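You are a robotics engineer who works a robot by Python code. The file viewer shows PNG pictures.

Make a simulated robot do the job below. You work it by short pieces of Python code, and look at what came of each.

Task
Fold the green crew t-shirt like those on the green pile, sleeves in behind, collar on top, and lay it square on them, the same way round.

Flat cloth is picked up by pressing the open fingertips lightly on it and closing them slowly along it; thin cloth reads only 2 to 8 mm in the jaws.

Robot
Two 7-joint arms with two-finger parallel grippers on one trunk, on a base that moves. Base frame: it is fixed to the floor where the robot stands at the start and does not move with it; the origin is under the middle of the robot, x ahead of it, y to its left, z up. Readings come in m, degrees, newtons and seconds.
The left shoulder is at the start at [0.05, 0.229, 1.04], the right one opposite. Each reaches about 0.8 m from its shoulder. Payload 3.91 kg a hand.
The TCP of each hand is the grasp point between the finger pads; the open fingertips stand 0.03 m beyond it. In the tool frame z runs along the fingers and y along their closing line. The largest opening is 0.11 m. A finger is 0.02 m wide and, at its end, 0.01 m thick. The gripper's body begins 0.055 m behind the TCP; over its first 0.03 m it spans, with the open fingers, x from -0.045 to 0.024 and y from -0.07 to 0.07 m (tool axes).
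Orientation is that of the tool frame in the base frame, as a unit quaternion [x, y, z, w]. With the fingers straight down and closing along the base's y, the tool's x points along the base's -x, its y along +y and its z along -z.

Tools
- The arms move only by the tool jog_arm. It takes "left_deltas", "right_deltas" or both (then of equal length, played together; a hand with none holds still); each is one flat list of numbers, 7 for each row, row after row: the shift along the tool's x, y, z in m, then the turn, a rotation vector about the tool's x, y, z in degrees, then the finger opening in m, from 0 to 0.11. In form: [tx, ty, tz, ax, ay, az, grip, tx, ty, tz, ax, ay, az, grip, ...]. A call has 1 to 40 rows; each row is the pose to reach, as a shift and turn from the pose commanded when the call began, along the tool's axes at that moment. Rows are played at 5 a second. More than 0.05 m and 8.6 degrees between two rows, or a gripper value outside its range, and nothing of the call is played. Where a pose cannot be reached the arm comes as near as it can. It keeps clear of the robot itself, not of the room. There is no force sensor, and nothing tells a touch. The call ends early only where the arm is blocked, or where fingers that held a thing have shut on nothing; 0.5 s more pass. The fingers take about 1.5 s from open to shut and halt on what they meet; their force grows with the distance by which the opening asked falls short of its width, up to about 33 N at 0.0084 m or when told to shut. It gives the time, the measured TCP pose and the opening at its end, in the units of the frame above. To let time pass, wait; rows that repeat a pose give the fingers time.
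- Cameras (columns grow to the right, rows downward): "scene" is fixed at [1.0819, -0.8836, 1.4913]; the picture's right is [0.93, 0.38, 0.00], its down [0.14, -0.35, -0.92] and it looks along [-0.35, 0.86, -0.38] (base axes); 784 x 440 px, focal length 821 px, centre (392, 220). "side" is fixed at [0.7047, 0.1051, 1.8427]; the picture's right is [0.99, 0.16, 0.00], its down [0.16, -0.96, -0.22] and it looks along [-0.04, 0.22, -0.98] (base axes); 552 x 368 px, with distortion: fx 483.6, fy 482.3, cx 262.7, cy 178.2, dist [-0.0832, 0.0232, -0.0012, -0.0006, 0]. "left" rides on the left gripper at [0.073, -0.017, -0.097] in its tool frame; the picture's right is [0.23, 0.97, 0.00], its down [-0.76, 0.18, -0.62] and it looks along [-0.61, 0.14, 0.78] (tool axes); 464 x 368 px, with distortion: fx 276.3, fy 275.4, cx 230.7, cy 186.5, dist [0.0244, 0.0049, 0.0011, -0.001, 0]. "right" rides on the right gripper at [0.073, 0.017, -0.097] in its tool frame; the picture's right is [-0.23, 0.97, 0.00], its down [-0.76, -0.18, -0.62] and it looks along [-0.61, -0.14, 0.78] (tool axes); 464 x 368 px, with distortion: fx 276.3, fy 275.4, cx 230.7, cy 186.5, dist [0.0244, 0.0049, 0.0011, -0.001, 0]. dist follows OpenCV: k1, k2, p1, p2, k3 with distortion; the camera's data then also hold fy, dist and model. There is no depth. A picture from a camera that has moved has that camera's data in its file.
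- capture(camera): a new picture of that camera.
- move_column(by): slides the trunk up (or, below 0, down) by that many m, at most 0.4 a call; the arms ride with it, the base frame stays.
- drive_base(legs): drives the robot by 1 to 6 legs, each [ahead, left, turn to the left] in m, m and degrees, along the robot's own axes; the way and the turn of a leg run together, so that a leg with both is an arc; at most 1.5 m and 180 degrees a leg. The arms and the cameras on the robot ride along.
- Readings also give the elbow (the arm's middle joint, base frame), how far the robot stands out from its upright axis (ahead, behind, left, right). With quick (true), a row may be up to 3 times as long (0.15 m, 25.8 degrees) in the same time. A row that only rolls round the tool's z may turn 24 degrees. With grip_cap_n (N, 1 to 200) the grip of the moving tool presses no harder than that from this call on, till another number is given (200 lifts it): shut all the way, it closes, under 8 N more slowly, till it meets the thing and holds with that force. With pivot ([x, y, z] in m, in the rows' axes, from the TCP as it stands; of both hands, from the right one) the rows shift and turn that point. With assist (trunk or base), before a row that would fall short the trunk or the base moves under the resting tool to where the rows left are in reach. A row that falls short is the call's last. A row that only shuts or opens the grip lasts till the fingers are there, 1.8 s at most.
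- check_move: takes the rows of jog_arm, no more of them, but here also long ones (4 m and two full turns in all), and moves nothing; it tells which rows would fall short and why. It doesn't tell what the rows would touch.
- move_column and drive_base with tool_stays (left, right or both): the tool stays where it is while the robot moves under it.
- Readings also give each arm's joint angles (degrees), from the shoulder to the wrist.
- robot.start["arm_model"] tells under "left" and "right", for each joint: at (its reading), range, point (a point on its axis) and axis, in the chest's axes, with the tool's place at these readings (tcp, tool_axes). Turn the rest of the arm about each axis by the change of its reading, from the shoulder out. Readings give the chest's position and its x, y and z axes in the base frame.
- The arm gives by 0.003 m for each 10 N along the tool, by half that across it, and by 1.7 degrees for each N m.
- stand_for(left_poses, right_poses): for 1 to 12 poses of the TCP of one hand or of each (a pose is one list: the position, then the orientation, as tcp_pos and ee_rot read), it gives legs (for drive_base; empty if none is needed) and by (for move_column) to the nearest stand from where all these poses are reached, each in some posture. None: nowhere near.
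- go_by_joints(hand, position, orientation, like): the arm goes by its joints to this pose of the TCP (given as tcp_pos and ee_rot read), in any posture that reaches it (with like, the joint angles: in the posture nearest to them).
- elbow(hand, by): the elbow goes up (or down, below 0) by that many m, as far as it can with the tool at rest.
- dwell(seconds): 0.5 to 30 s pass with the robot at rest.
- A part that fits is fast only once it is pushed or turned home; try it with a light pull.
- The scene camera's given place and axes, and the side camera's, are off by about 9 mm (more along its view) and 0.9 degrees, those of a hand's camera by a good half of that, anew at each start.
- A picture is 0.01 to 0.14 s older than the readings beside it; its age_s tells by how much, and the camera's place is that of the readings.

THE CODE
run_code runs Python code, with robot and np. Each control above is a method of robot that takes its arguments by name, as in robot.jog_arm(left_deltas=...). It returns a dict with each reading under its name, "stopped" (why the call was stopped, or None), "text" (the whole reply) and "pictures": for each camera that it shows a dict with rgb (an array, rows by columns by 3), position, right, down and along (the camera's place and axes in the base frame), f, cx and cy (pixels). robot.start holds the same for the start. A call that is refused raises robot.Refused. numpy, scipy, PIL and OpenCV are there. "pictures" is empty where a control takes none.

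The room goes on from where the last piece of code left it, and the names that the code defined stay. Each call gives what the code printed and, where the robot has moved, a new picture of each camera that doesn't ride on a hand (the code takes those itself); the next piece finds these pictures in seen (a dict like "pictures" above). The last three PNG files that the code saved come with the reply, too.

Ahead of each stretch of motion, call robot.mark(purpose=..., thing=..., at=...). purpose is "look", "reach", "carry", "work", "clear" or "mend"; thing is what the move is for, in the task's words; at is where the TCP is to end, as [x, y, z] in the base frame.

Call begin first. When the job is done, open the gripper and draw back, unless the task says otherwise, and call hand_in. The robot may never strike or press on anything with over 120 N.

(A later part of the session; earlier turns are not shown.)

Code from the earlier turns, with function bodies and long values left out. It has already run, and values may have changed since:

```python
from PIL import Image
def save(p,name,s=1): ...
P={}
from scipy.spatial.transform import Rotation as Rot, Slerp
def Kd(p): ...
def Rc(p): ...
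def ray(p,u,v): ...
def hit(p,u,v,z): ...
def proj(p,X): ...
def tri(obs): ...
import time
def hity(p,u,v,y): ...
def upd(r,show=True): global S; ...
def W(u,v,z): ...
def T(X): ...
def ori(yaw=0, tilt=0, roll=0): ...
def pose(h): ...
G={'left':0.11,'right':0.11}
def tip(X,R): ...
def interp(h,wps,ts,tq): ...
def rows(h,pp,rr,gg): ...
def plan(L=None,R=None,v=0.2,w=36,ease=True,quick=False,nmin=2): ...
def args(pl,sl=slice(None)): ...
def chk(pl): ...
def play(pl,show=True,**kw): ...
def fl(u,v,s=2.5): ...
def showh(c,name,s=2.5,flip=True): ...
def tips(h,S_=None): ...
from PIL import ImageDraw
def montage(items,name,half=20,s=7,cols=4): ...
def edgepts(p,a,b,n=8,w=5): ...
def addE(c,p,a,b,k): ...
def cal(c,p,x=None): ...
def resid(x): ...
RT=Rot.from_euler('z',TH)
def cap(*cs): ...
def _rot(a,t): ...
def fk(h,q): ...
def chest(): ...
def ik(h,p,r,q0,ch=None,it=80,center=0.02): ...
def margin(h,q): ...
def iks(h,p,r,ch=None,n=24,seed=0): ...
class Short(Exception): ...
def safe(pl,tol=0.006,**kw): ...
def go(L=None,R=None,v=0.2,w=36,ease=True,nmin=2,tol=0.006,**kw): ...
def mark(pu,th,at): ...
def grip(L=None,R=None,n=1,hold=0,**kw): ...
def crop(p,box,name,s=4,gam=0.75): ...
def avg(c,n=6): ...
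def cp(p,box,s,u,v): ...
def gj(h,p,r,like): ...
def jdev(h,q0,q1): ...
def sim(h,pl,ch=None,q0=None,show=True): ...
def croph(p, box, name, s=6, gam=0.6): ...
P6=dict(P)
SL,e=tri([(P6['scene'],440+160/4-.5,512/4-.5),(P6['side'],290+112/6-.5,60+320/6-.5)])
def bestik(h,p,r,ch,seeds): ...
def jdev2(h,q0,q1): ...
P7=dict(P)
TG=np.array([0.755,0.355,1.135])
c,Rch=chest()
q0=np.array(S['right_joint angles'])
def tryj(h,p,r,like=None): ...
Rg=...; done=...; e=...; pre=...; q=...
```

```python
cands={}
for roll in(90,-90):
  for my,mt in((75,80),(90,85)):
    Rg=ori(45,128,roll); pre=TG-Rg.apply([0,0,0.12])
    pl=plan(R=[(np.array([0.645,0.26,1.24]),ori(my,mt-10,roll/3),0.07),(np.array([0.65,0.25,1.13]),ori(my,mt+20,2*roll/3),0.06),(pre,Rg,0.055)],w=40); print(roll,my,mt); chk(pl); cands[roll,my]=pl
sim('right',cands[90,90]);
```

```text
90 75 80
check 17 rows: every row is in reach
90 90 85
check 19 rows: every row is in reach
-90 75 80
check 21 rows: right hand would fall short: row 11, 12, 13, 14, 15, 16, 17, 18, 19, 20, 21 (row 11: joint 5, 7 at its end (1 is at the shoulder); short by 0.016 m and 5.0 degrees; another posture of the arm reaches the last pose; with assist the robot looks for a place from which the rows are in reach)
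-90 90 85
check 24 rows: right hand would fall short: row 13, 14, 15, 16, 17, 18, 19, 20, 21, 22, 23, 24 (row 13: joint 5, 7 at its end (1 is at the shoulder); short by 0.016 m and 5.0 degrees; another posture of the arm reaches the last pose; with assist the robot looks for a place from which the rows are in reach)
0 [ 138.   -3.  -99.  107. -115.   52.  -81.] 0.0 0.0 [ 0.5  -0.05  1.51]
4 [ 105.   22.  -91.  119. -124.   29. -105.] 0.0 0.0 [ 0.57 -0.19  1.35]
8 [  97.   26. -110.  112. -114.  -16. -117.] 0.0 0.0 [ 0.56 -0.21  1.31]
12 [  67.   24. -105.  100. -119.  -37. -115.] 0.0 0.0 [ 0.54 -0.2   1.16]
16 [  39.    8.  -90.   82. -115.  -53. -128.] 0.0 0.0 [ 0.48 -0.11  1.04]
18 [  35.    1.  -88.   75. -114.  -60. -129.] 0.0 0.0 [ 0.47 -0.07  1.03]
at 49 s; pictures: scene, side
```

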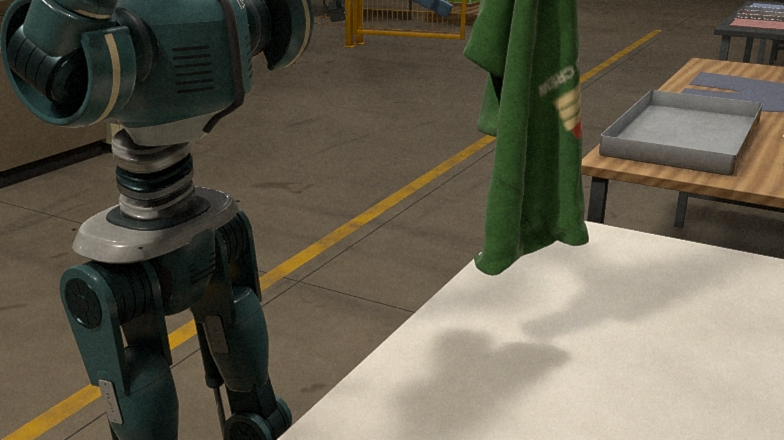

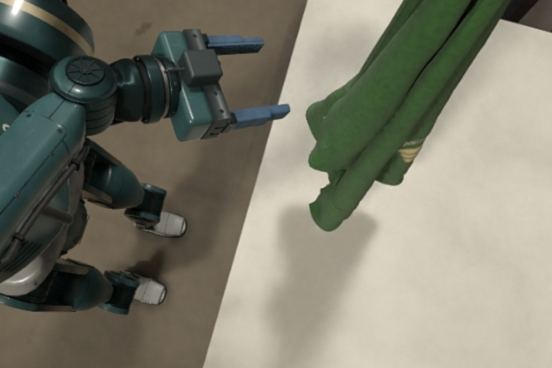

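```python
mark('reach','green crew t-shirt (top of the sleeve)',TG)
safe(cands[90,90])
cap('right','scene','side'); P8=dict(P)
showh('right','r.png',2.5)
print((np.array([464,368])-proj(P['right'],[TG,SL])-.5)*2.5)
```

```text
t 53.0 stopped None base [0.2665, 0.1646, -6.2] chest [0.2647, 0.1673, 1.2803] out [0.52, 0.3, 0.46, 0.3]
  left [0.7693, 0.3309, 1.681] [-0.47, 0.567, -0.479, 0.477] open 0.004 q [-9.3, 146.6, 56.2, 82.8, 90.4, -53.9, 135.2] el [0.4079, 0.54, 1.5432]
  right [0.6822, 0.2955, 1.0607] [0.186, 0.395, 0.812, 0.387] open 0.0565 q [26.7, 0.3, -76.9, 74.2, -127.9, -52.7, -123.4] el [0.4348, -0.063, 1.005]
  err right [ 0.0004  0.0004 -0.0004] 0.3 T [0.0353 0.3005 1.0607]
   ["right joints allow a turn about the tool's z of: [300.0, -60.0]"]
[[588.0283 704.1125]
 [655.6173 856.2055]]
at 53 s; pictures: scene, side, r.png
```

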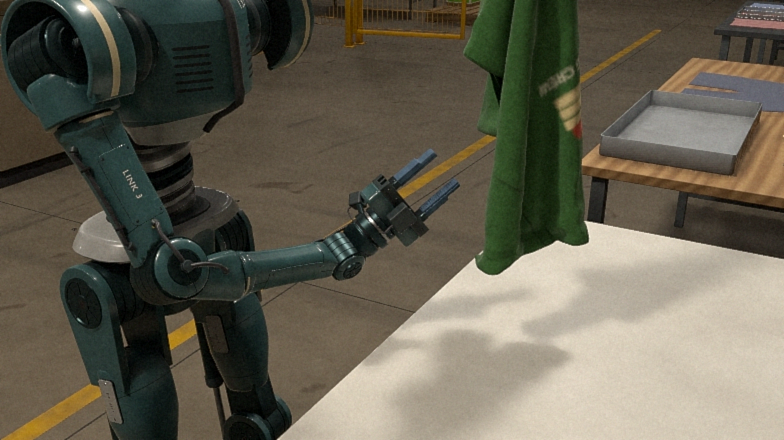

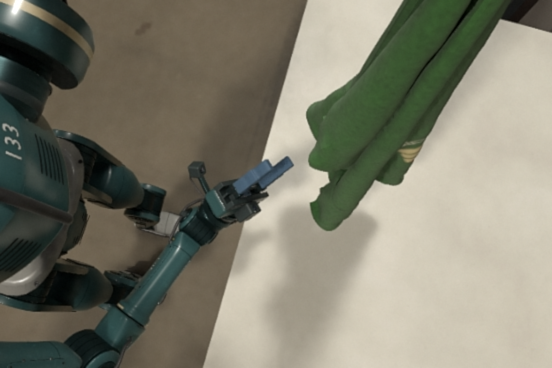

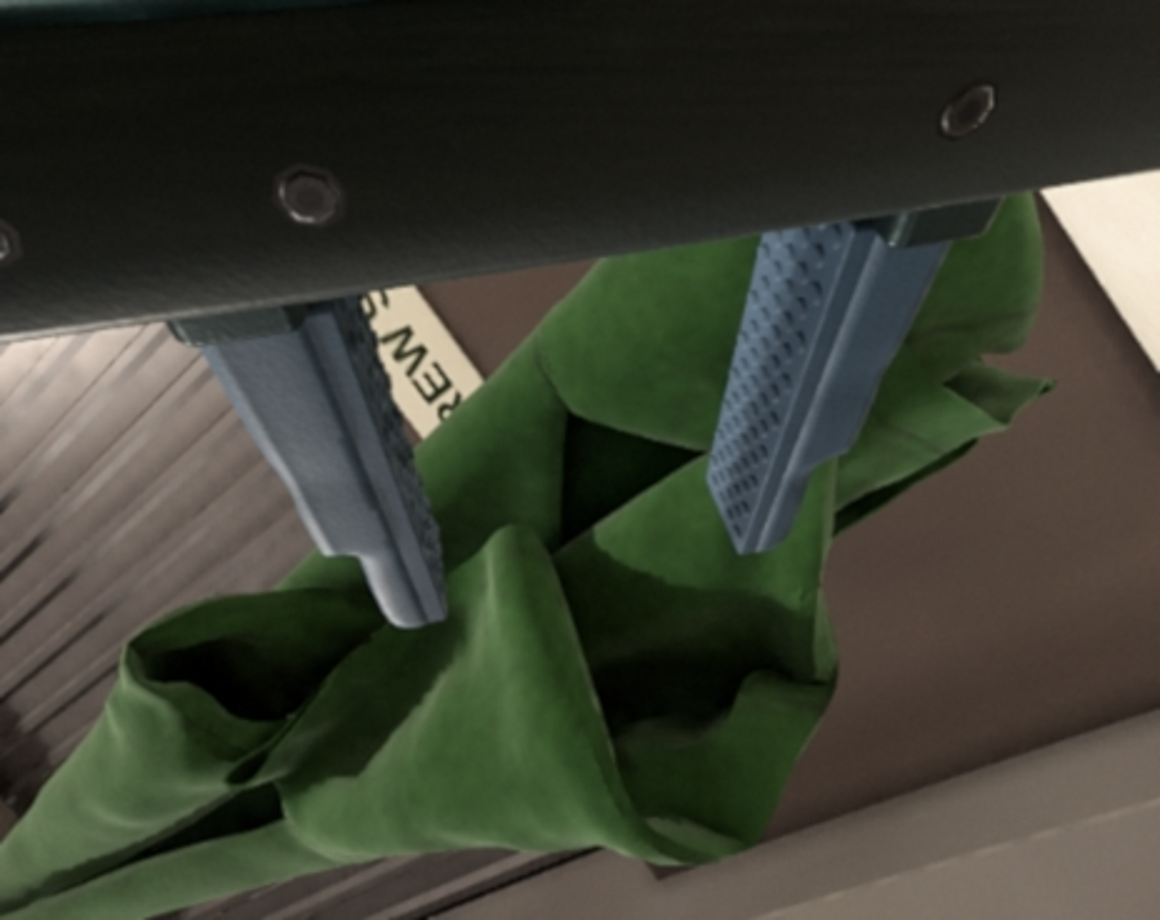

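```python
crop(P8['scene'],(470,90,520,150),'a.png',14)
a=Image.fromarray((255*(P8['right']['rgb'][::-1,::-1]/255.)**0.65).astype('uint8')).crop((60,150,380,368)).resize((1280,872),Image.BICUBIC).rotate(-90,expand=True); a.save('r.png')
o=P8['right']['position']
for uv in[(670,862),(622,800),(598,715),(575,625),(545,550),(510,525)]:
    r=ray(P8['right'],*fl(*uv)); print(uv)
    for d in(0.2,0.22,0.24,0.26,0.28): X=o+r*d; print('   ',d,X,((proj(P8['scene'],X)[0]-[470,90]+.5)*14).round(0),round(np.linalg.norm(X-[0.7375,0.3215,1.2785]),3),round(np.linalg.norm(X-np.mean(tips('left'),0)),3))
print(tri([(P6['right'],*fl(447,715)),(P7['right'],*fl(797,680)),(P8['right'],*fl(228,780))]))
```

```text
(670, 862)
    0.2 [0.7195 0.3872 1.1176] [ 32. 616.] 0.175 0.57
    0.22 [0.7343 0.3962 1.1277] [179. 529.] 0.168 0.559
    0.24 [0.749  0.4051 1.1378] [326. 442.] 0.164 0.548
    0.26 [0.7638 0.4141 1.148 ] [473. 355.] 0.162 0.539
    0.28 [0.7785 0.423  1.1581] [621. 268.] 0.163 0.529
(622, 800)
    0.2 [0.7246 0.3712 1.1228] [ 36. 612.] 0.164 0.562
    0.22 [0.7399 0.3785 1.1335] [185. 524.] 0.156 0.55
    0.24 [0.7551 0.3859 1.1441] [335. 435.] 0.15 0.539
    0.26 [0.7704 0.3932 1.1548] [486. 346.] 0.147 0.528
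    0.28 [0.7856 0.4006 1.1654] [637. 256.] 0.146 0.518
(598, 715)
    0.2 [0.7339 0.3522 1.1206] [ 64. 682.] 0.161 0.562
    0.22 [0.75   0.3577 1.131 ] [218. 599.] 0.152 0.55
    0.24 [0.7662 0.3631 1.1414] [374. 516.] 0.146 0.539
    0.26 [0.7824 0.3685 1.1519] [531. 432.] 0.142 0.528
    0.28 [0.7985 0.374  1.1623] [688. 348.] 0.141 0.518
(575, 625)
    0.2 [0.7425 0.3298 1.116 ] [ 77. 780.] 0.163 0.565
    0.22 [0.7596 0.333  1.126 ] [236. 707.] 0.155 0.554
    0.24 [0.7766 0.3362 1.1359] [396. 632.] 0.149 0.543
    0.26 [0.7936 0.3395 1.1459] [558. 557.] 0.145 0.533
    0.28 [0.8107 0.3427 1.1559] [722. 481.] 0.144 0.523
(545, 550)
    0.2 [0.7469 0.3079 1.113 ] [ 56. 863.] 0.166 0.568
    0.22 [0.7644 0.3089 1.1227] [215. 797.] 0.159 0.557
    0.24 [0.7819 0.3099 1.1323] [377. 730.] 0.153 0.547
    0.26 [0.7993 0.3109 1.142 ] [540. 662.] 0.15 0.537
    0.28 [0.8168 0.3119 1.1517] [706. 593.] 0.15 0.527
(510, 525)
    0.2 [0.745  0.2963 1.1168] [ 11. 855.] 0.164 0.565
    0.22 [0.7623 0.2961 1.1269] [167. 788.] 0.156 0.554
    0.24 [0.7796 0.296  1.1369] [325. 719.] 0.15 0.543
    0.26 [0.7969 0.2959 1.147 ] [486. 650.] 0.147 0.532
    0.28 [0.8142 0.2957 1.1571] [649. 579.] 0.146 0.523
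(array([0.7432, 0.3205, 1.2771]), [array([-5. , -1.9]), array([-2.4,  2.4]), array([-0. , -7.1])])
at 53 s; pictures: a.png, r.png
```

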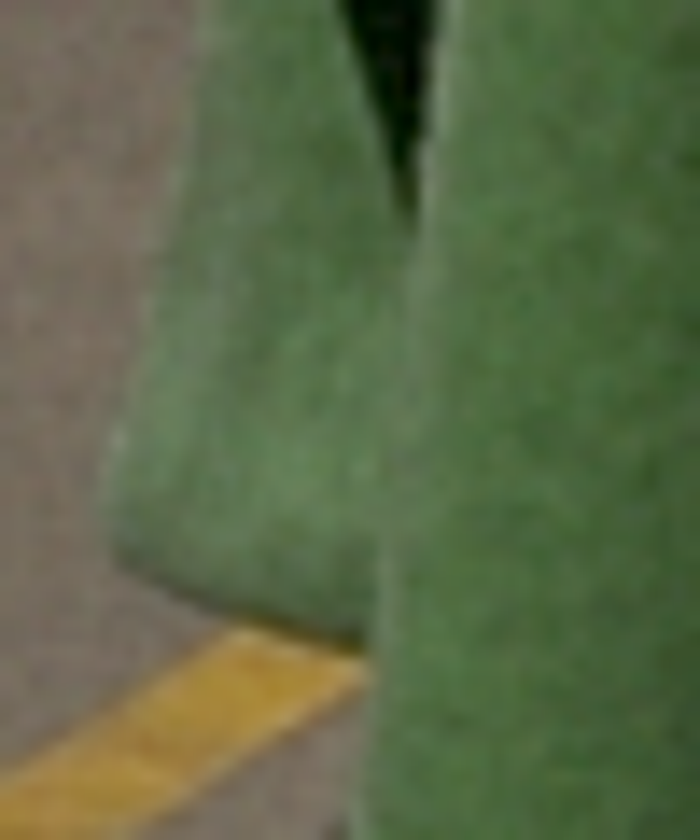

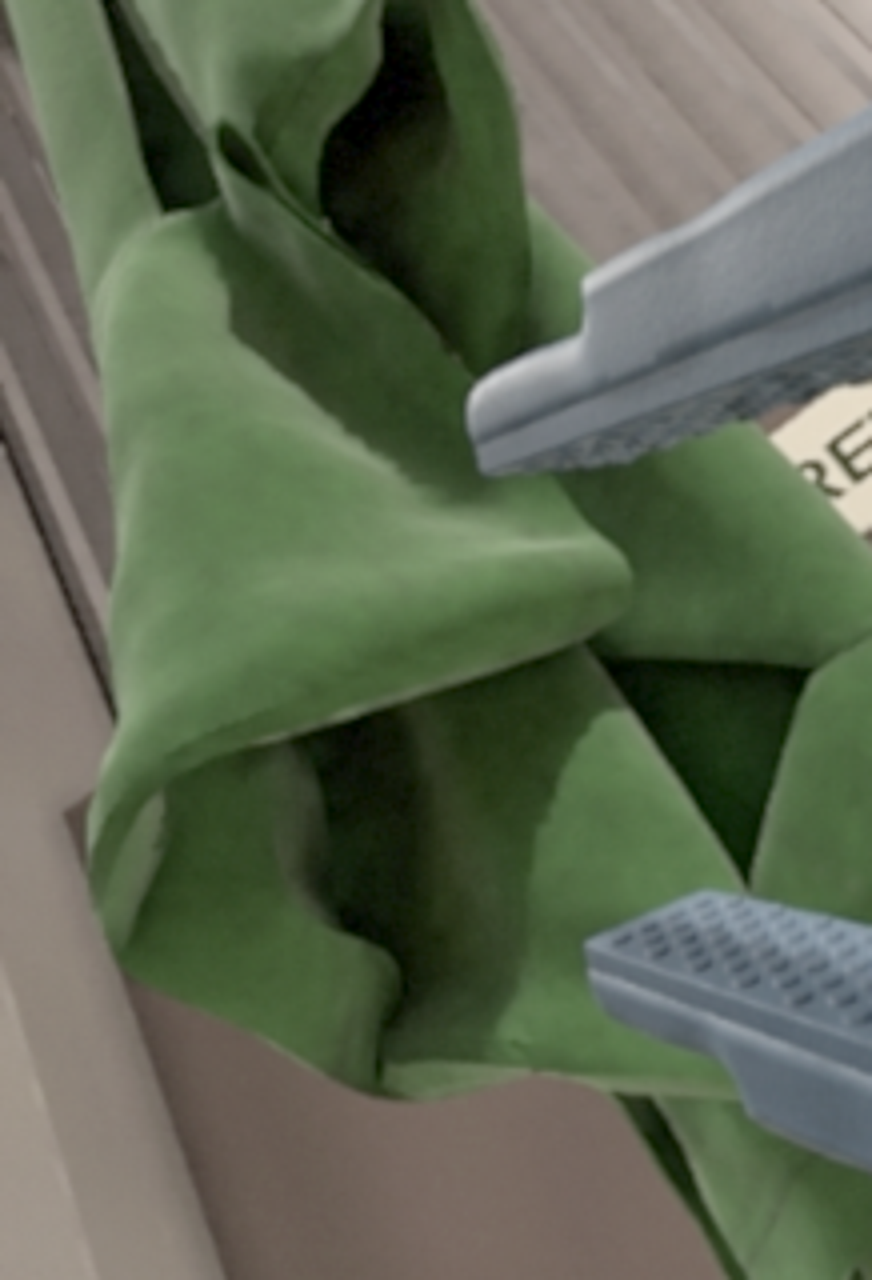

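```python
TG=np.array([0.770,0.339,1.142]); Rg=ori(50,140,90)
mark('reach','green crew t-shirt (top of the sleeve)',TG)
go(R=[(TG-Rg.apply([0,0,0.06]),Rg,0.055),(TG,Rg,0.055)],v=0.12)
cap('right','scene','side'); P9=dict(P)
showh('right','r.png',2.5); crop(P['scene'],(420,60,540,200),'a.png',7)
```

```text
t 54.7 stopped None base [0.2665, 0.1646, -6.2] chest [0.2647, 0.167, 1.2803] out [0.52, 0.3, 0.46, 0.3]
  left [0.7693, 0.3304, 1.681] [-0.47, 0.567, -0.48, 0.477] open 0.004 q [-9.3, 146.5, 56.2, 82.8, 90.4, -53.9, 135.2] el [0.4079, 0.54, 1.5432]
  right [0.7704, 0.3388, 1.1427] [0.134, 0.318, 0.865, 0.364] open 0.0565 q [45.0, -16.6, -76.2, 45.4, -130.5, -62.9, -103.1] el [0.5099, 0.0192, 1.078]
  err right [ 0.0004 -0.0002  0.0007] 0.4 T [0.1187 0.3524 1.1427]
   ["right joints allow a turn about the tool's z of: [280.0, -70.0]"]
at 56 s; pictures: scene, side, r.png, a.png
```

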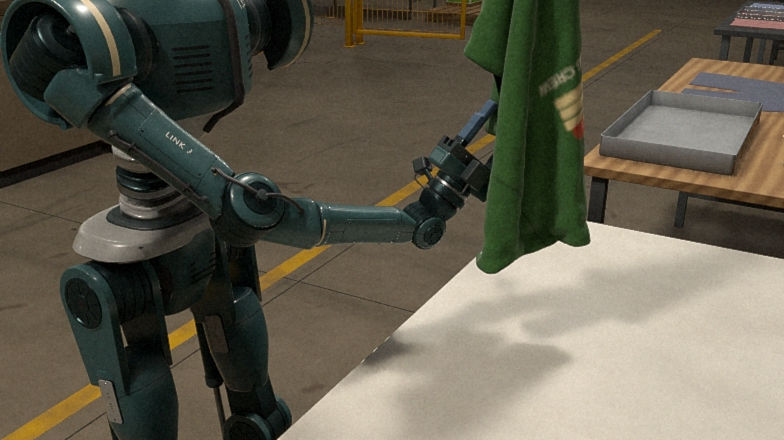

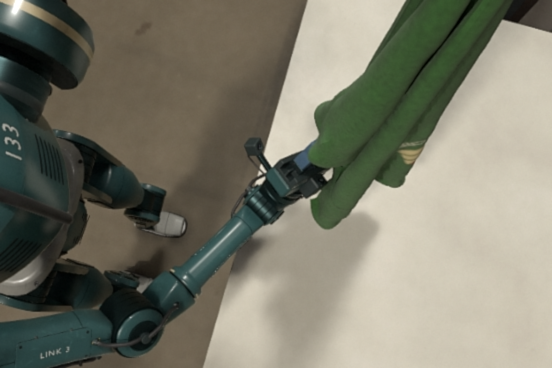

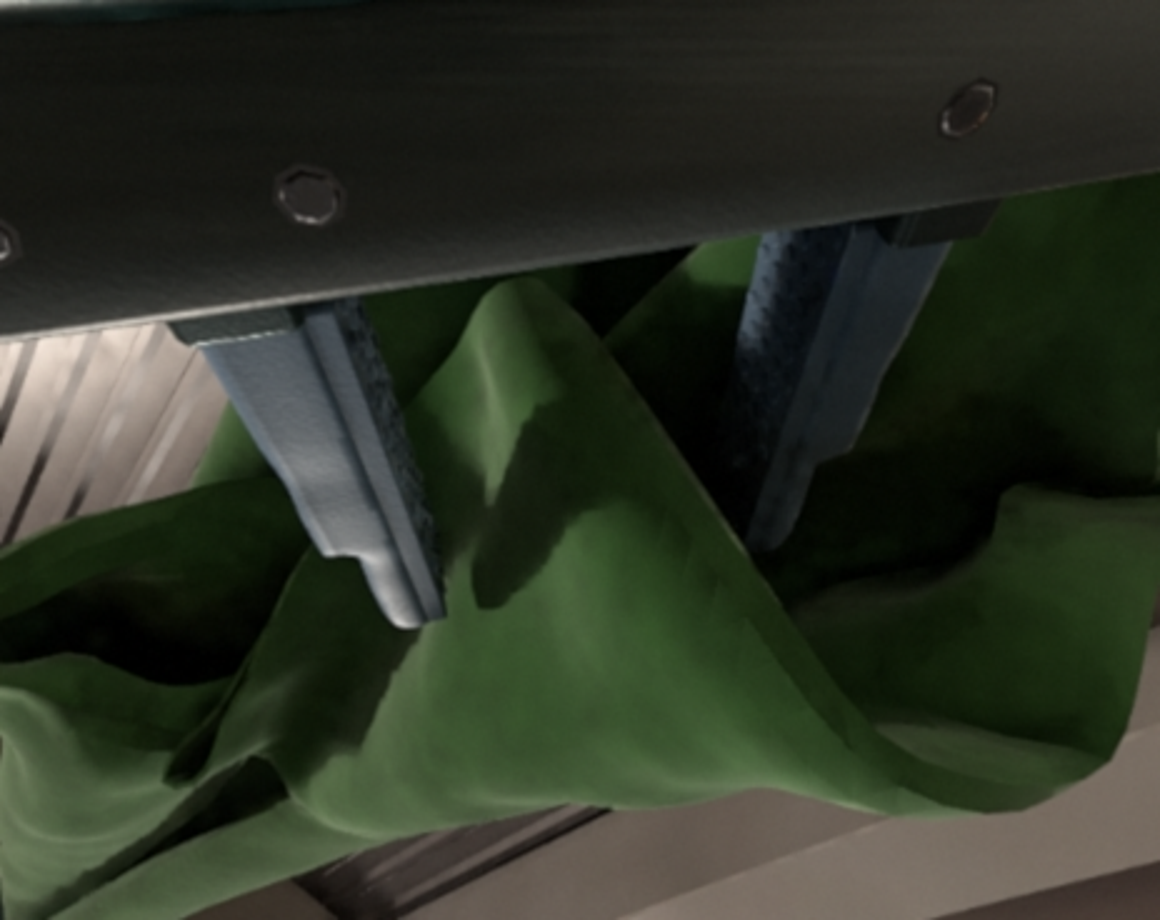

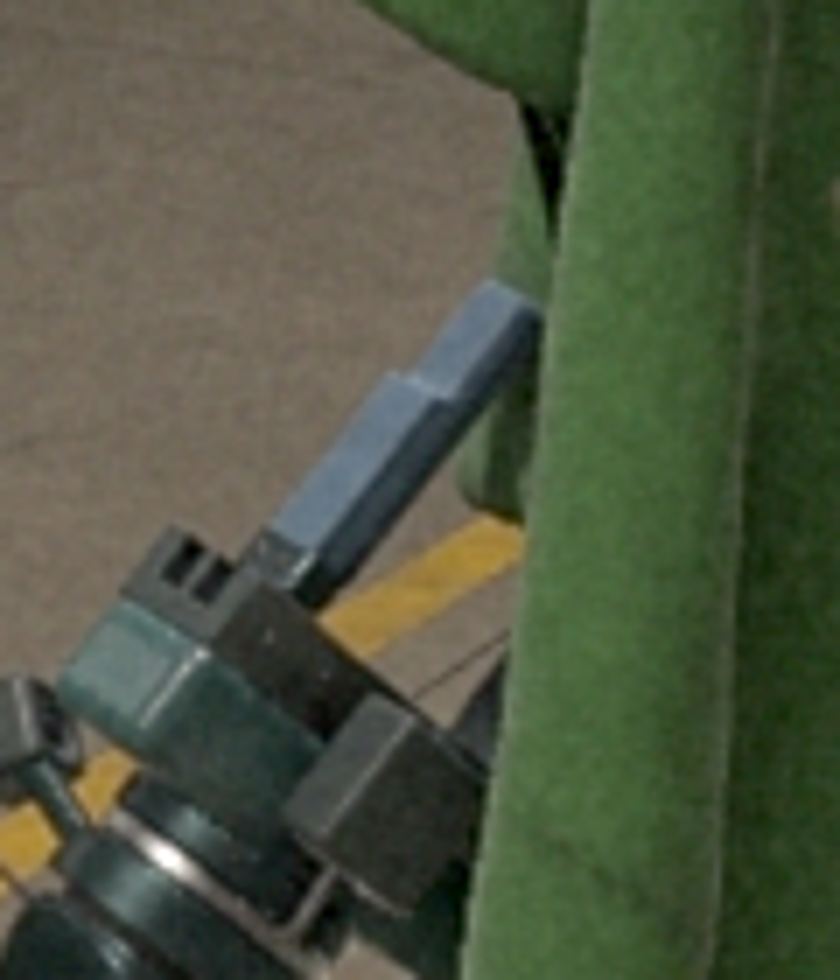

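```python
r=robot.jog_arm(right_deltas=[0,0,0.006,0,0,0,0.045, 0,0,0.011,0,0,0,0.03, 0,0,0.011,0,0,0,0.0]); G['right']=0.0; upd(r)
cap('right'); showh('right','r.png',2.5)
```

```text
t 62.3 stopped None base [0.2665, 0.1646, -6.2] chest [0.2647, 0.1671, 1.2803] out [0.52, 0.3, 0.46, 0.3]
  left [0.7693, 0.3306, 1.681] [-0.47, 0.567, -0.48, 0.477] open 0.004 q [-9.3, 146.5, 56.2, 82.8, 90.4, -53.9, 135.2] el [0.4079, 0.54, 1.5432]
  right [0.7758, 0.3442, 1.1507] [0.132, 0.316, 0.866, 0.365] open 0.0029 q [46.3, -18.3, -75.9, 43.0, -130.4, -63.2, -102.3] el [0.5129, 0.027, 1.0849]
at 62 s; pictures: scene, side, r.png
```

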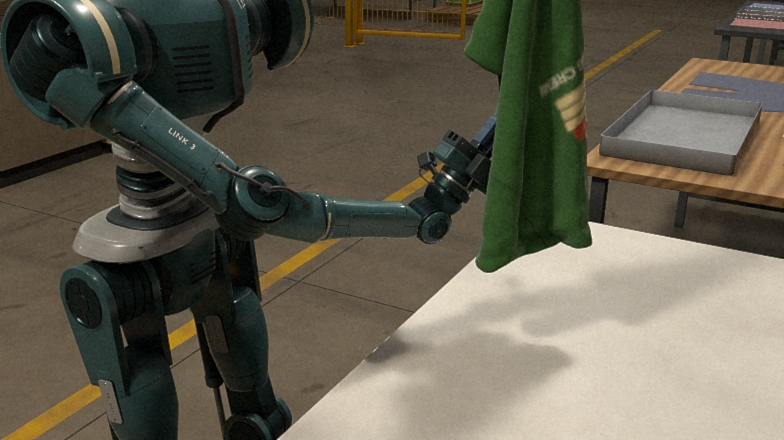

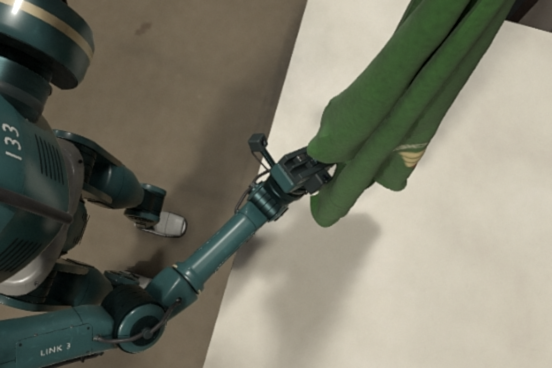

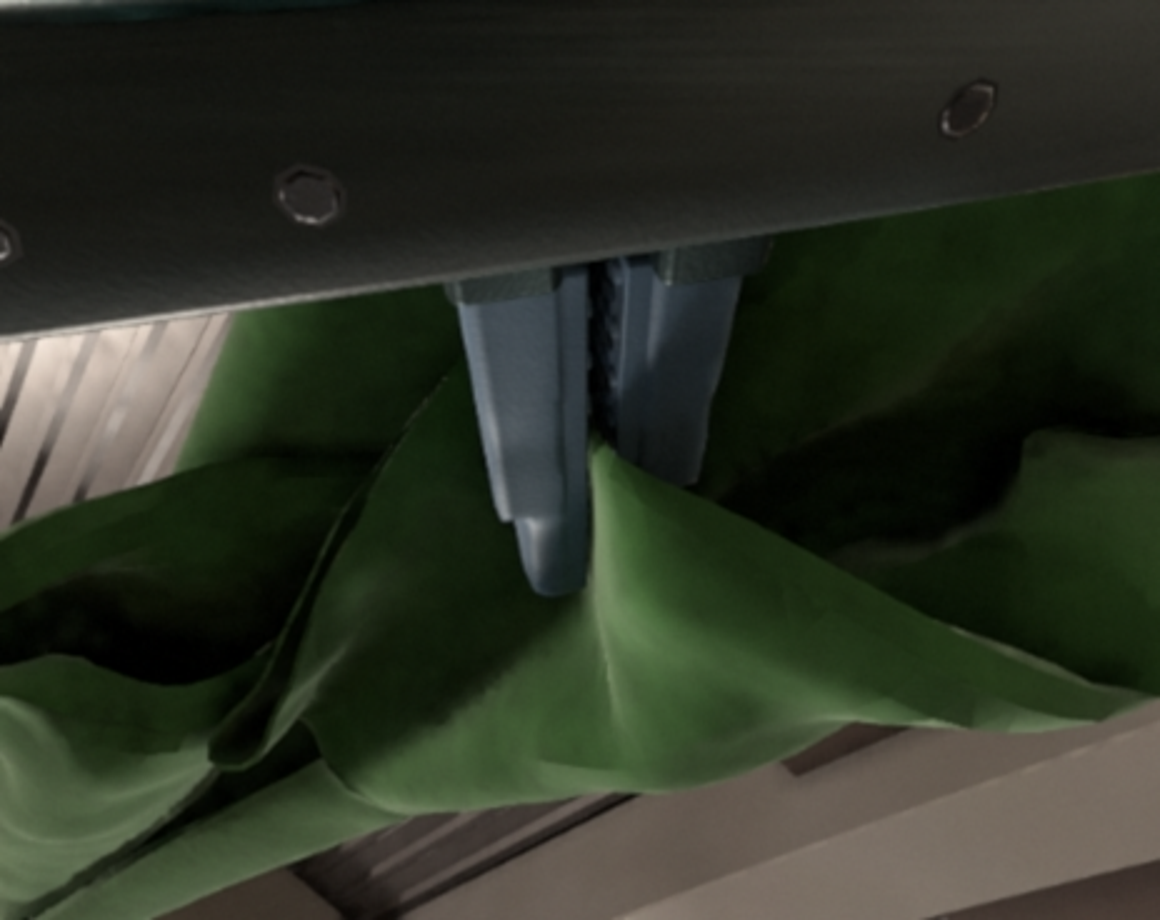

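```python
def base():
    c,Rch=chest(); return T(c),np.degrees((RT.inv()*Rch).as_rotvec()[2])
def drive_to(u,v,hd=0,**kw):
    b,h0=base(); d=Rot.from_euler('z',-h0,degrees=True).apply([u-b[0],v-b[1],0]); dth=np.radians(hd-h0)
    if abs(dth)>1e-3:   # the leg is an arc: undo the turning of the way
        d=Rot.from_euler('z',-dth/2).apply(d)*(dth/2)/np.sin(dth/2)
    r=upd(robot.drive_base(legs=[[float(d[0]),float(d[1]),float(hd-h0)]],**kw)); print('base now',base()); return r
print(base())
mark('carry','green crew t-shirt (to the free part of the table)',W(0.25,0.7,1.68))
drive_to(-0.25,0.49,0)
for h in('left','right'): print(h,T(pose(h)[0]))
```

```text
(array([-0.3673,  0.1311,  1.2803]), np.float64(-0.16474277263401013))
t 66.2 stopped None base [0.4208, 0.5141, -5.6] chest [0.4175, 0.5117, 1.2803] out [0.52, 0.3, 0.46, 0.3]
  left [0.9211, 0.6763, 1.6813] [-0.47, 0.567, -0.478, 0.478] open 0.004 q [-9.3, 146.6, 56.2, 82.8, 90.4, -53.9, 135.2] el [0.56, 0.886, 1.5429]
  right [0.9278, 0.6905, 1.1507] [0.132, 0.315, 0.867, 0.363] open 0.0029 q [46.3, -18.3, -75.9, 43.0, -130.4, -63.2, -102.3] el [0.667, 0.373, 1.0851]
base now (array([-0.2497,  0.4892,  1.2803]), np.float64(0.008004021324383178))
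left [0.235  0.7033 1.6813]
right [0.2402 0.7181 1.1507]
at 67 s; pictures: scene, side
```

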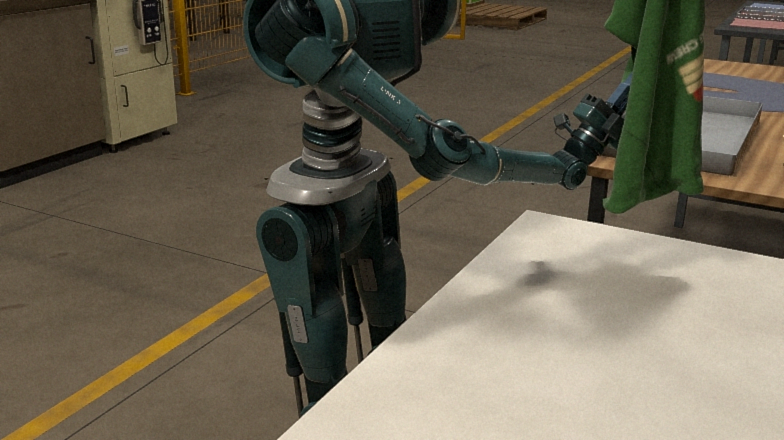

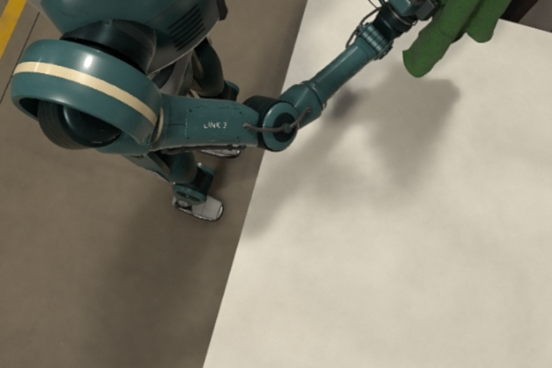

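```python
def hw(u,v,z,R,g=0.0,d=0.025): return (W(u,v,z)-R.apply([0,0,d]),R,g)
def hold(h,d=0.025):
    p,r=pose(h); return T(p+r.apply([0,0,d]))
print(hold('left'),hold('right'),np.linalg.norm(hold('left')-hold('right')))
for yawR,rollR in((40,0),(40,25),(60,0),(25,30)):
    L=[hw(0.27,0.73,1.64,ori(0,85,-30)),hw(0.29,0.75,1.55,ori(-5,85,30)),hw(0.31,0.75,1.46,ori(-10,82,90))]
    R=[hw(0.22,0.52,1.22,ori(50,130,60+rollR/3)),hw(0.26,0.31,1.38,ori(45,112,30+2*rollR/3)),hw(0.31,0.258,1.565,ori(yawR,92,rollR))]
    pl=plan(L=L,R=R,w=40); print(yawR,rollR); chk(pl)
sim('right',pl); sim('left',pl);
```

```text
[0.2599 0.7034 1.6792] [0.2505 0.7304 1.1699] 0.510095407244156
40 0
check 23 rows: every row is in reach
40 25
check 23 rows: every row is in reach
60 0
check 23 rows: every row is in reach
25 30
check 23 rows: every row is in reach
0 [  49.  -12.  -83.   52. -121.  -63. -109.] 0.0 0.0 [0.68 0.34 1.08]
4 [  46.   18.  -80.   94. -110.  -50. -134.] 0.0 0.0 [0.66 0.18 1.08]
8 [  42.   42.  -64.  116. -103.  -33. -143.] 0.0 0.0 [0.59 0.07 1.1 ]
12 [  47.   66.  -47.  123.  -91.  -15. -138.] 0.0 0.0 [ 0.53 -0.01  1.19]
16 [ 132.   74. -117.  119.  -51.   -9. -160.] 0.0 0.0 [ 0.5  -0.02  1.34]
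20 [ 169.   50. -146.  104.  -57.    0. -137.] 0.0339 4.6 [0.48 0.04 1.48]
22 [ 144.   60. -106.   98.  -95.   29. -117.] 0.0 0.0 [0.53 0.01 1.42]
0 [-14. 144.  65.  83.  85. -59. 131.] 0.0 0.0 [0.58 0.89 1.53]
4 [-20. 138.  71.  88.  79. -61.  99.] 0.0 0.0 [0.6  0.92 1.51]
8 [-20. 133.  68.  94.  76. -57.  69.] 0.0 0.0 [0.59 0.94 1.49]
12 [-19. 127.  61. 103.  71. -50.  40.] 0.0 0.0 [0.59 0.96 1.47]
16 [-19. 124.  53. 108.  67. -43.  12.] 0.0 0.0 [0.58 0.98 1.45]
20 [-18. 122.  46. 112.  62. -37. -16.] 0.0 0.0 [0.58 0.98 1.44]
22 [-19. 122.  44. 112.  61. -35. -24.] 0.0 0.0 [0.58 0.98 1.44]
at 68 s; pictures: scene, side
```

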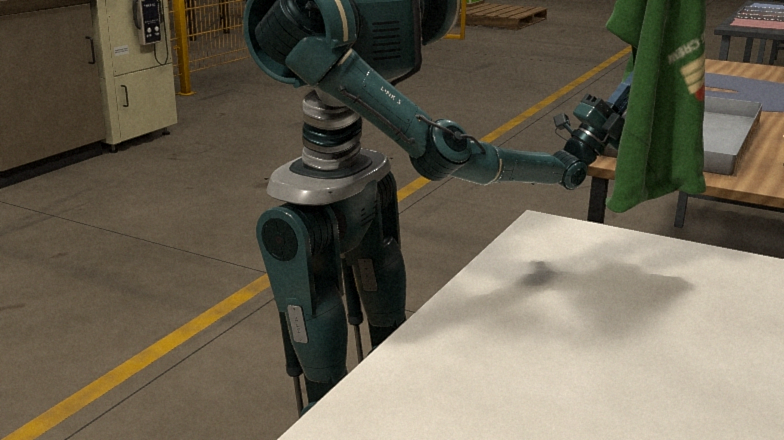

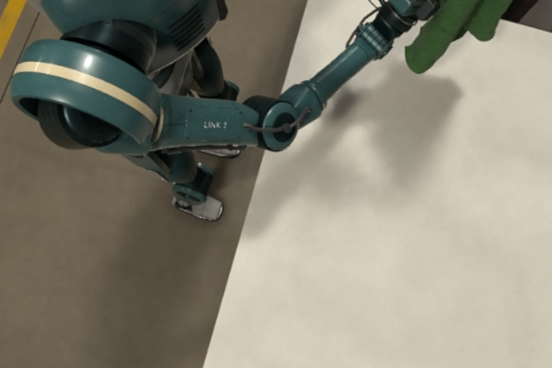

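```python
L=[hw(0.28,0.73,1.64,ori(0,85,-30)),hw(0.33,0.75,1.55,ori(-8,87,30)),hw(0.39,0.75,1.46,ori(-15,88,90))]
R=[hw(0.24,0.52,1.22,ori(50,130,65)),hw(0.32,0.31,1.38,ori(40,112,40)),hw(0.41,0.258,1.565,ori(25,95,12))]
pl=plan(L=L,R=R,w=40)
print(np.linalg.norm((pl['left'][0]+pl['left'][1].apply([0,0,.025]))-(pl['right'][0]+pl['right'][1].apply([0,0,.025])),axis=1).round(3))
mark('work','green crew t-shirt (spread it between the hands)',R[-1][0])
safe(pl,tol=0.012)
time.sleep(2)
cap('left','right','scene','side'); showh('right','r.png',2); showh('left','l.png',2)
```

```text
[0.507 0.501 0.494 0.487 0.48  0.475 0.472 0.469 0.467 0.465 0.465 0.467 0.47  0.472 0.471 0.471 0.474 0.478 0.483 0.489 0.496 0.501 0.503]
t 73.5 stopped None base [0.4209, 0.5144, -5.6] chest [0.4176, 0.5122, 1.2806] out [0.67, 0.3, 0.52, 0.48]
  left [1.0575, 0.7167, 1.4614] [0.591, 0.41, 0.394, 0.572] open 0.004 q [-27.3, 132.3, 37.5, 96.7, 37.2, -14.5, 0.2] el [0.6259, 0.9439, 1.4661]
  right [1.0266, 0.2095, 1.5636] [-0.045, 0.674, 0.198, 0.71] open 0.0029 q [93.7, 38.2, -39.1, 77.2, -114.8, 47.9, -160.3] el [0.6751, 0.074, 1.3119]
  err left [0.0008 0.0005 0.0005] 0.2 T [0.3666 0.7571 1.4614]
  err right [-0.0007  0.0019  0.0008] 0.3 T [0.3865 0.2493 1.5636]
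   ["left joints allow a turn about the tool's z of: [250.0, -210.0]", "right joints allow a turn about the tool's z of: [360.0, -10.0]"]
at 78 s; pictures: scene, side, r.png, l.png
```

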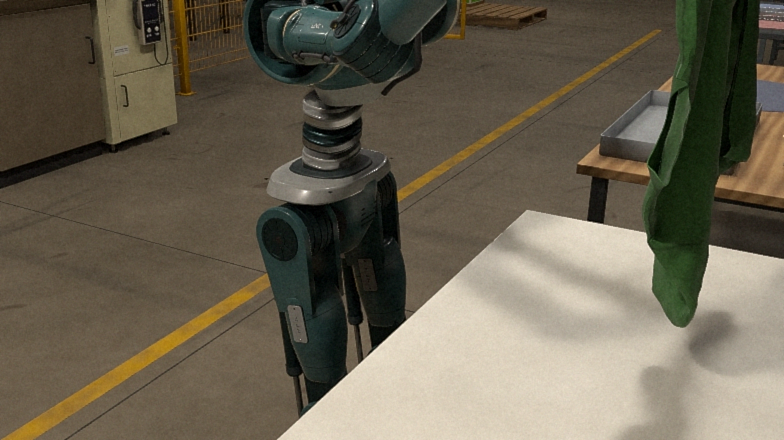

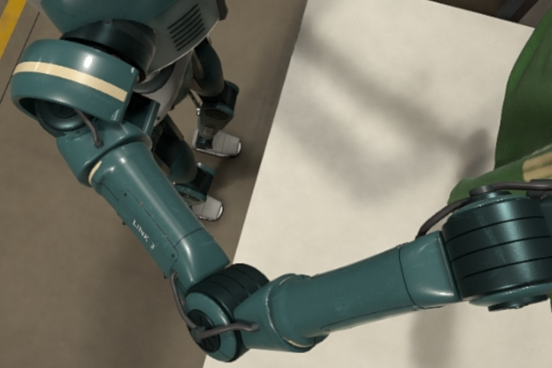

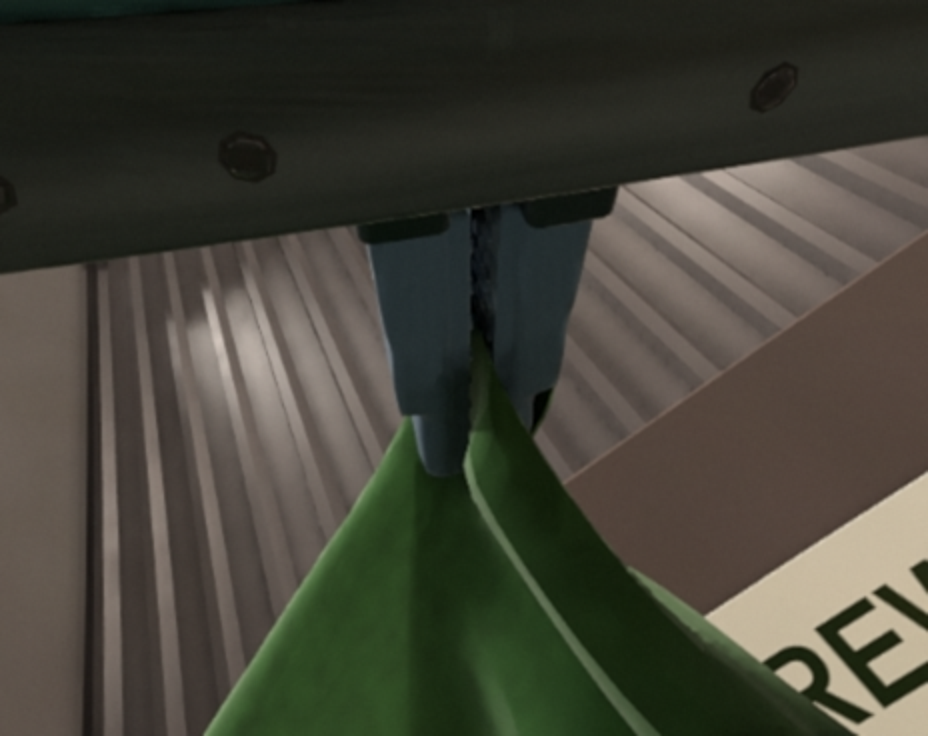

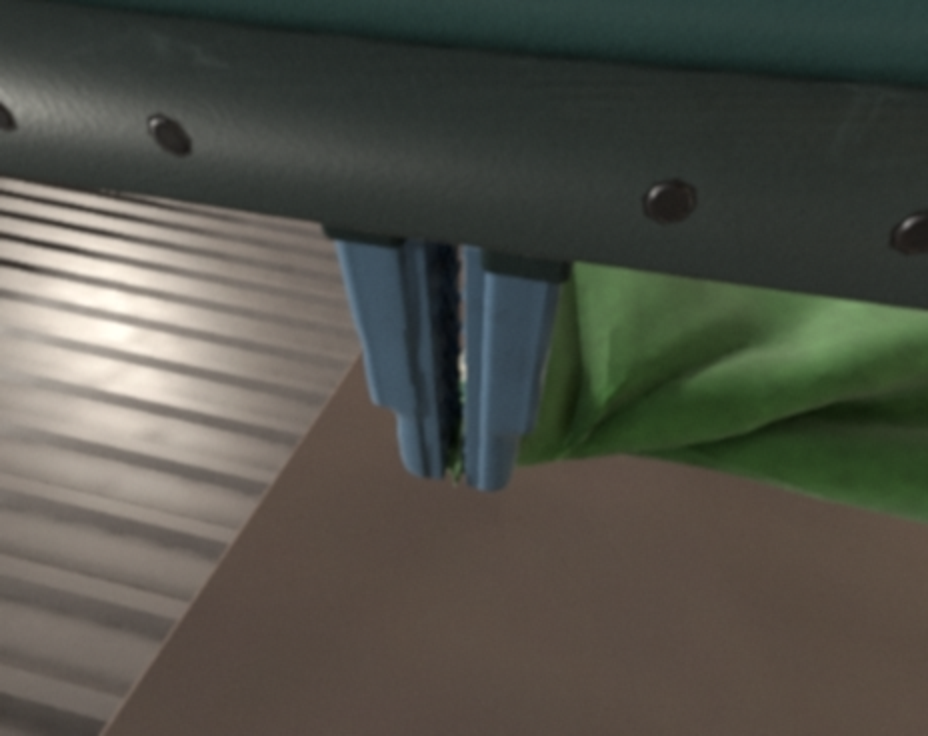

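```python
cap('scene','side','left'); 
crop(P['scene'],(610,0,784,350),'a.png',3.4); crop(P['side'],(420,0,552,260),'b.png',4.5)
def hitu(p,x,y,u):
    r=RT.inv().apply(ray(p,x,y)); o=T(p['position']); return o+r*(u-o[0])/r[0]
def hitv(p,x,y,v):
    r=RT.inv().apply(ray(p,x,y)); o=T(p['position']); return o+r*(v-o[1])/r[1]
def hT(p,x,y,z): return T(hit(p,x,y,z))
for uv in[(680,327),(748,161),(720,175),(645,215),(648,160)]:
    print(uv,[hitv(P['scene'],*uv,v).round(3) for v in(0.15,0.25,0.35,0.55,0.75)])
```

```text
(680, 327) [array([0.458, 0.15 , 0.984]), array([0.448, 0.25 , 0.932]), array([0.439, 0.35 , 0.881]), array([0.419, 0.55 , 0.777]), array([0.399, 0.75 , 0.674])]
(748, 161) [array([0.5  , 0.15 , 1.211]), array([0.495, 0.25 , 1.182]), array([0.489, 0.35 , 1.154]), array([0.478, 0.55 , 1.097]), array([0.467, 0.75 , 1.04 ])]
(720, 175) [array([0.473, 0.15 , 1.189]), array([0.465, 0.25 , 1.158]), array([0.457, 0.35 , 1.128]), array([0.44 , 0.55 , 1.066]), array([0.424, 0.75 , 1.005])]
(645, 215) [array([0.396, 0.15 , 1.124]), array([0.38 , 0.25 , 1.086]), array([0.364, 0.35 , 1.049]), array([0.332, 0.55 , 0.974]), array([0.299, 0.75 , 0.899])]
(648, 160) [array([0.391, 0.15 , 1.194]), array([0.374, 0.25 , 1.163]), array([0.357, 0.35 , 1.133]), array([0.324, 0.55 , 1.073]), array([0.29 , 0.75 , 1.012])]
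at 78 s; pictures: a.png, b.png
```

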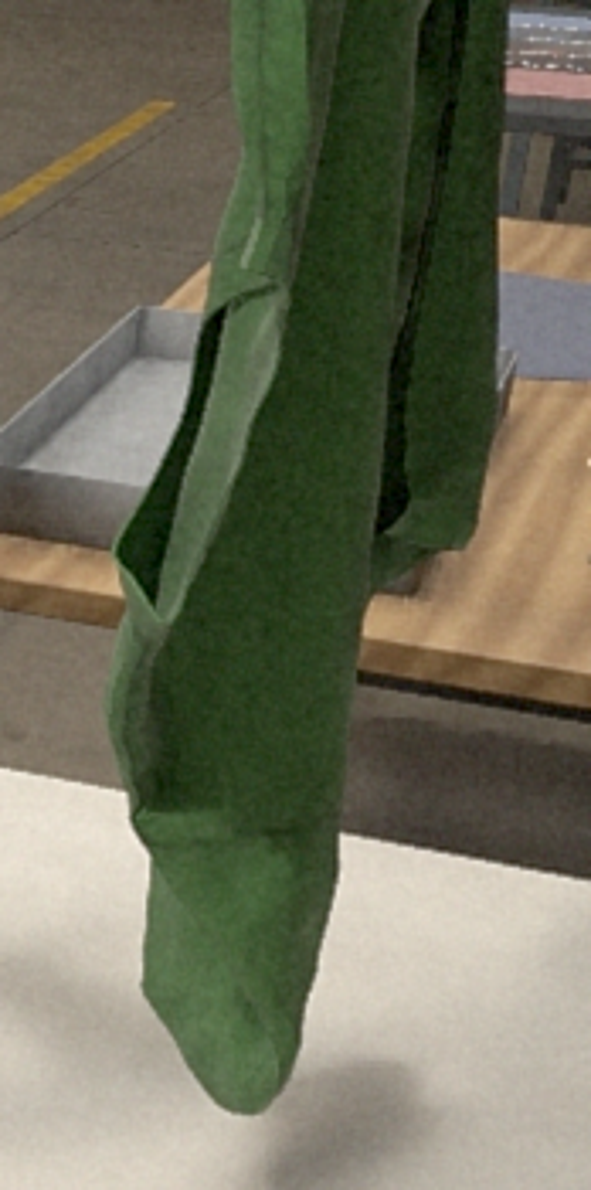

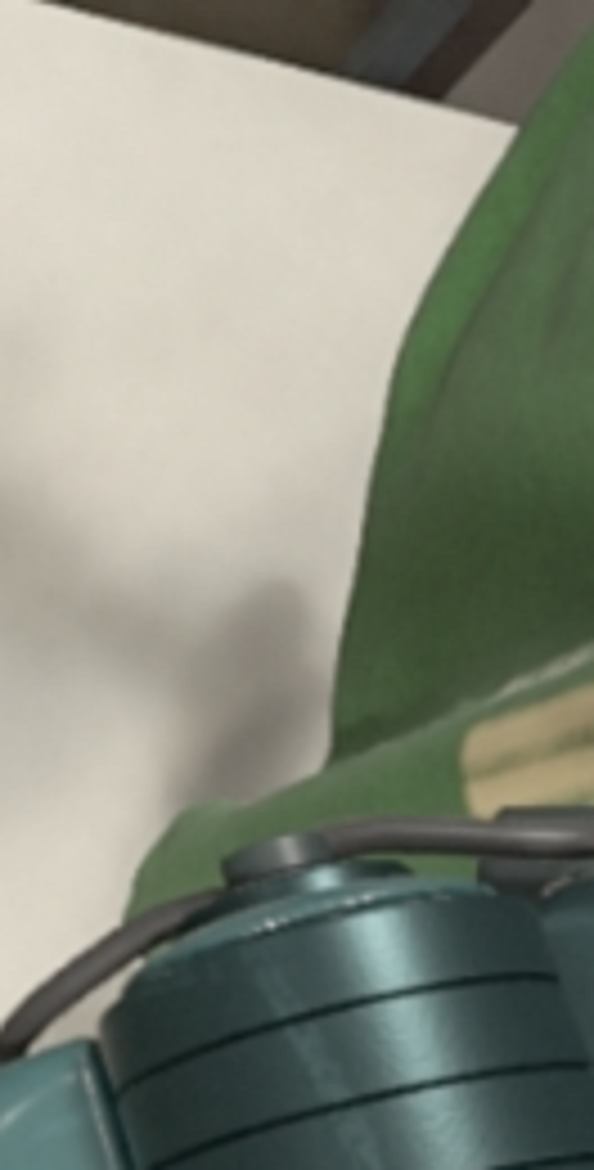

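```python
def chain(path,Lc=0.665,mu=0.7,N=22,drag=0.6,T_=None,dt=0.002,light=(0.11,0.555)):
    # path: rows of (u,h) at 5 Hz, first = start
    path=np.array(path); ts=np.arange(len(path))*0.2; l=Lc/N; s=np.arange(N+1)*l
    m=np.where((s<light[0])|(s>light[1]),0.3,1.0); w=1/m; w[0]=0
    x=np.c_[np.full(N+1,path[0,0]),path[0,1]-s]; v=np.zeros_like(x); hnd=path[0].copy(); out=[]
    for k in range(int((T_ or ts[-1]+1.0)/dt)):
        t=k*dt; tg=np.array([np.interp(t,ts,path[:,0]),np.interp(t,ts,path[:,1])]); hnd+=(tg-hnd)*dt/0.12
        v[:,1]-=9.81*dt; v*=1-drag*dt; xo=x.copy(); x=x+v*dt; x[0]=hnd
        b=x[2:]-2*x[1:-1]+x[:-2]; f=np.zeros_like(x); f[2:]-=b; f[1:-1]+=2*b; f[:-2]-=b; x[1:]+=f[1:]*(9.81*0.022**3/l**4)*dt*dt
        for it in range(14):
            for par in(0,1):
                i=np.arange(par,N,2); d=x[i+1]-x[i]; n=np.linalg.norm(d,axis=1)[:,None]; c=d*(1-l/n)/(w[i]+w[i+1])[:,None]; x[i]+=c*w[i][:,None]; x[i+1]-=c*w[i+1][:,None]
        pen=np.clip(-x[:,1],0,None); x[:,1]+=pen; dx=x[:,0]-xo[:,0]; x[:,0]-=np.sign(dx)*np.minimum(np.abs(dx),mu*pen)
        v=(x-xo)/dt
        if k%100==0: out.append(x.copy())
    out.append(x.copy()); return out
def drawch(outs,name):
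    im=Image.new('RGB',(1200,450*((len(outs)+1)//2)),'white'); d=ImageDraw.Draw(im)
    for j,o in enumerate(outs):
        ox,oy=(j%2)*600+80,(j//2)*450+430; d.line([ox,oy,ox+500,oy],fill='black')
        for k in range(9): d.line([ox+k*50,oy,ox+k*50,oy+8],fill='black')
        for i,x in enumerate(o): d.line([(ox+p[0]*500,oy-p[1]*500) for p in x],fill=(int(255*i/len(o)),100,255-int(255*i/len(o))))
    im.save(name)
pa=[(0.41,0.765),(0.435,0.76),(0.48,0.75),(0.525,0.73),(0.56,0.70),(0.565,0.66),(0.545,0.62),(0.51,0.59),(0.47,0.56),(0.43,0.535),(0.39,0.51),(0.35,0.48),(0.31,0.45),(0.275,0.42),(0.24,0.385),(0.21,0.35),(0.18,0.315),(0.16,0.29)]
pb=[(0.41,0.765),(0.455,0.76),(0.50,0.75),(0.545,0.735),(0.565,0.695),(0.56,0.65),(0.535,0.61),(0.50,0.58),(0.465,0.55),(0.43,0.52),(0.39,0.495),(0.35,0.47),(0.31,0.44),(0.275,0.41),(0.24,0.38),(0.21,0.35),(0.18,0.315),(0.16,0.29)]
outs=[chain(pa),chain(pb),chain(pa,mu=0.35),chain(pb,mu=0.35)]
for o in outs: print([round(x[-1,0],3) for x in o])
drawch(outs,'a.png')
```

```text
[np.float64(0.41), np.float64(0.41), np.float64(0.41), np.float64(0.424), np.float64(0.505), np.float64(0.612), np.float64(0.661), np.float64(0.662), np.float64(0.659), np.float64(0.598), np.float64(0.585), np.float64(0.585), np.float64(0.585), np.float64(0.585), np.float64(0.585), np.float64(0.585), np.float64(0.585), np.float64(0.585), np.float64(0.585), np.float64(0.585), np.float64(0.585), np.float64(0.585), np.float64(0.585)]
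[np.float64(0.41), np.float64(0.41), np.float64(0.41), np.float64(0.435), np.float64(0.562), np.float64(0.652), np.float64(0.678), np.float64(0.678), np.float64(0.625), np.float64(0.59), np.float64(0.59), np.float64(0.59), np.float64(0.59), np.float64(0.59), np.float64(0.59), np.float64(0.59), np.float64(0.59), np.float64(0.59), np.float64(0.59), np.float64(0.59), np.float64(0.59), np.float64(0.59), np.float64(0.59)]
[np.float64(0.41), np.float64(0.41), np.float64(0.41), np.float64(0.424), np.float64(0.505), np.float64(0.612), np.float64(0.661), np.float64(0.658), np.float64(0.593), np.float64(0.523), np.float64(0.503), np.float64(0.503), np.float64(0.503), np.float64(0.503), np.float64(0.503), np.float64(0.503), np.float64(0.503), np.float64(0.503), np.float64(0.503), np.float64(0.503), np.float64(0.503), np.float64(0.503), np.float64(0.503)]
[np.float64(0.41), np.float64(0.41), np.float64(0.41), np.float64(0.435), np.float64(0.562), np.float64(0.652), np.float64(0.678), np.float64(0.678), np.float64(0.617), np.float64(0.569), np.float64(0.569), np.float64(0.569), np.float64(0.569), np.float64(0.569), np.float64(0.569), np.float64(0.569), np.float64(0.569), np.float64(0.569), np.float64(0.569), np.float64(0.569), np.float64(0.569), np.float64(0.569), np.float64(0.569)]
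at 78 s; pictures: a.png
```

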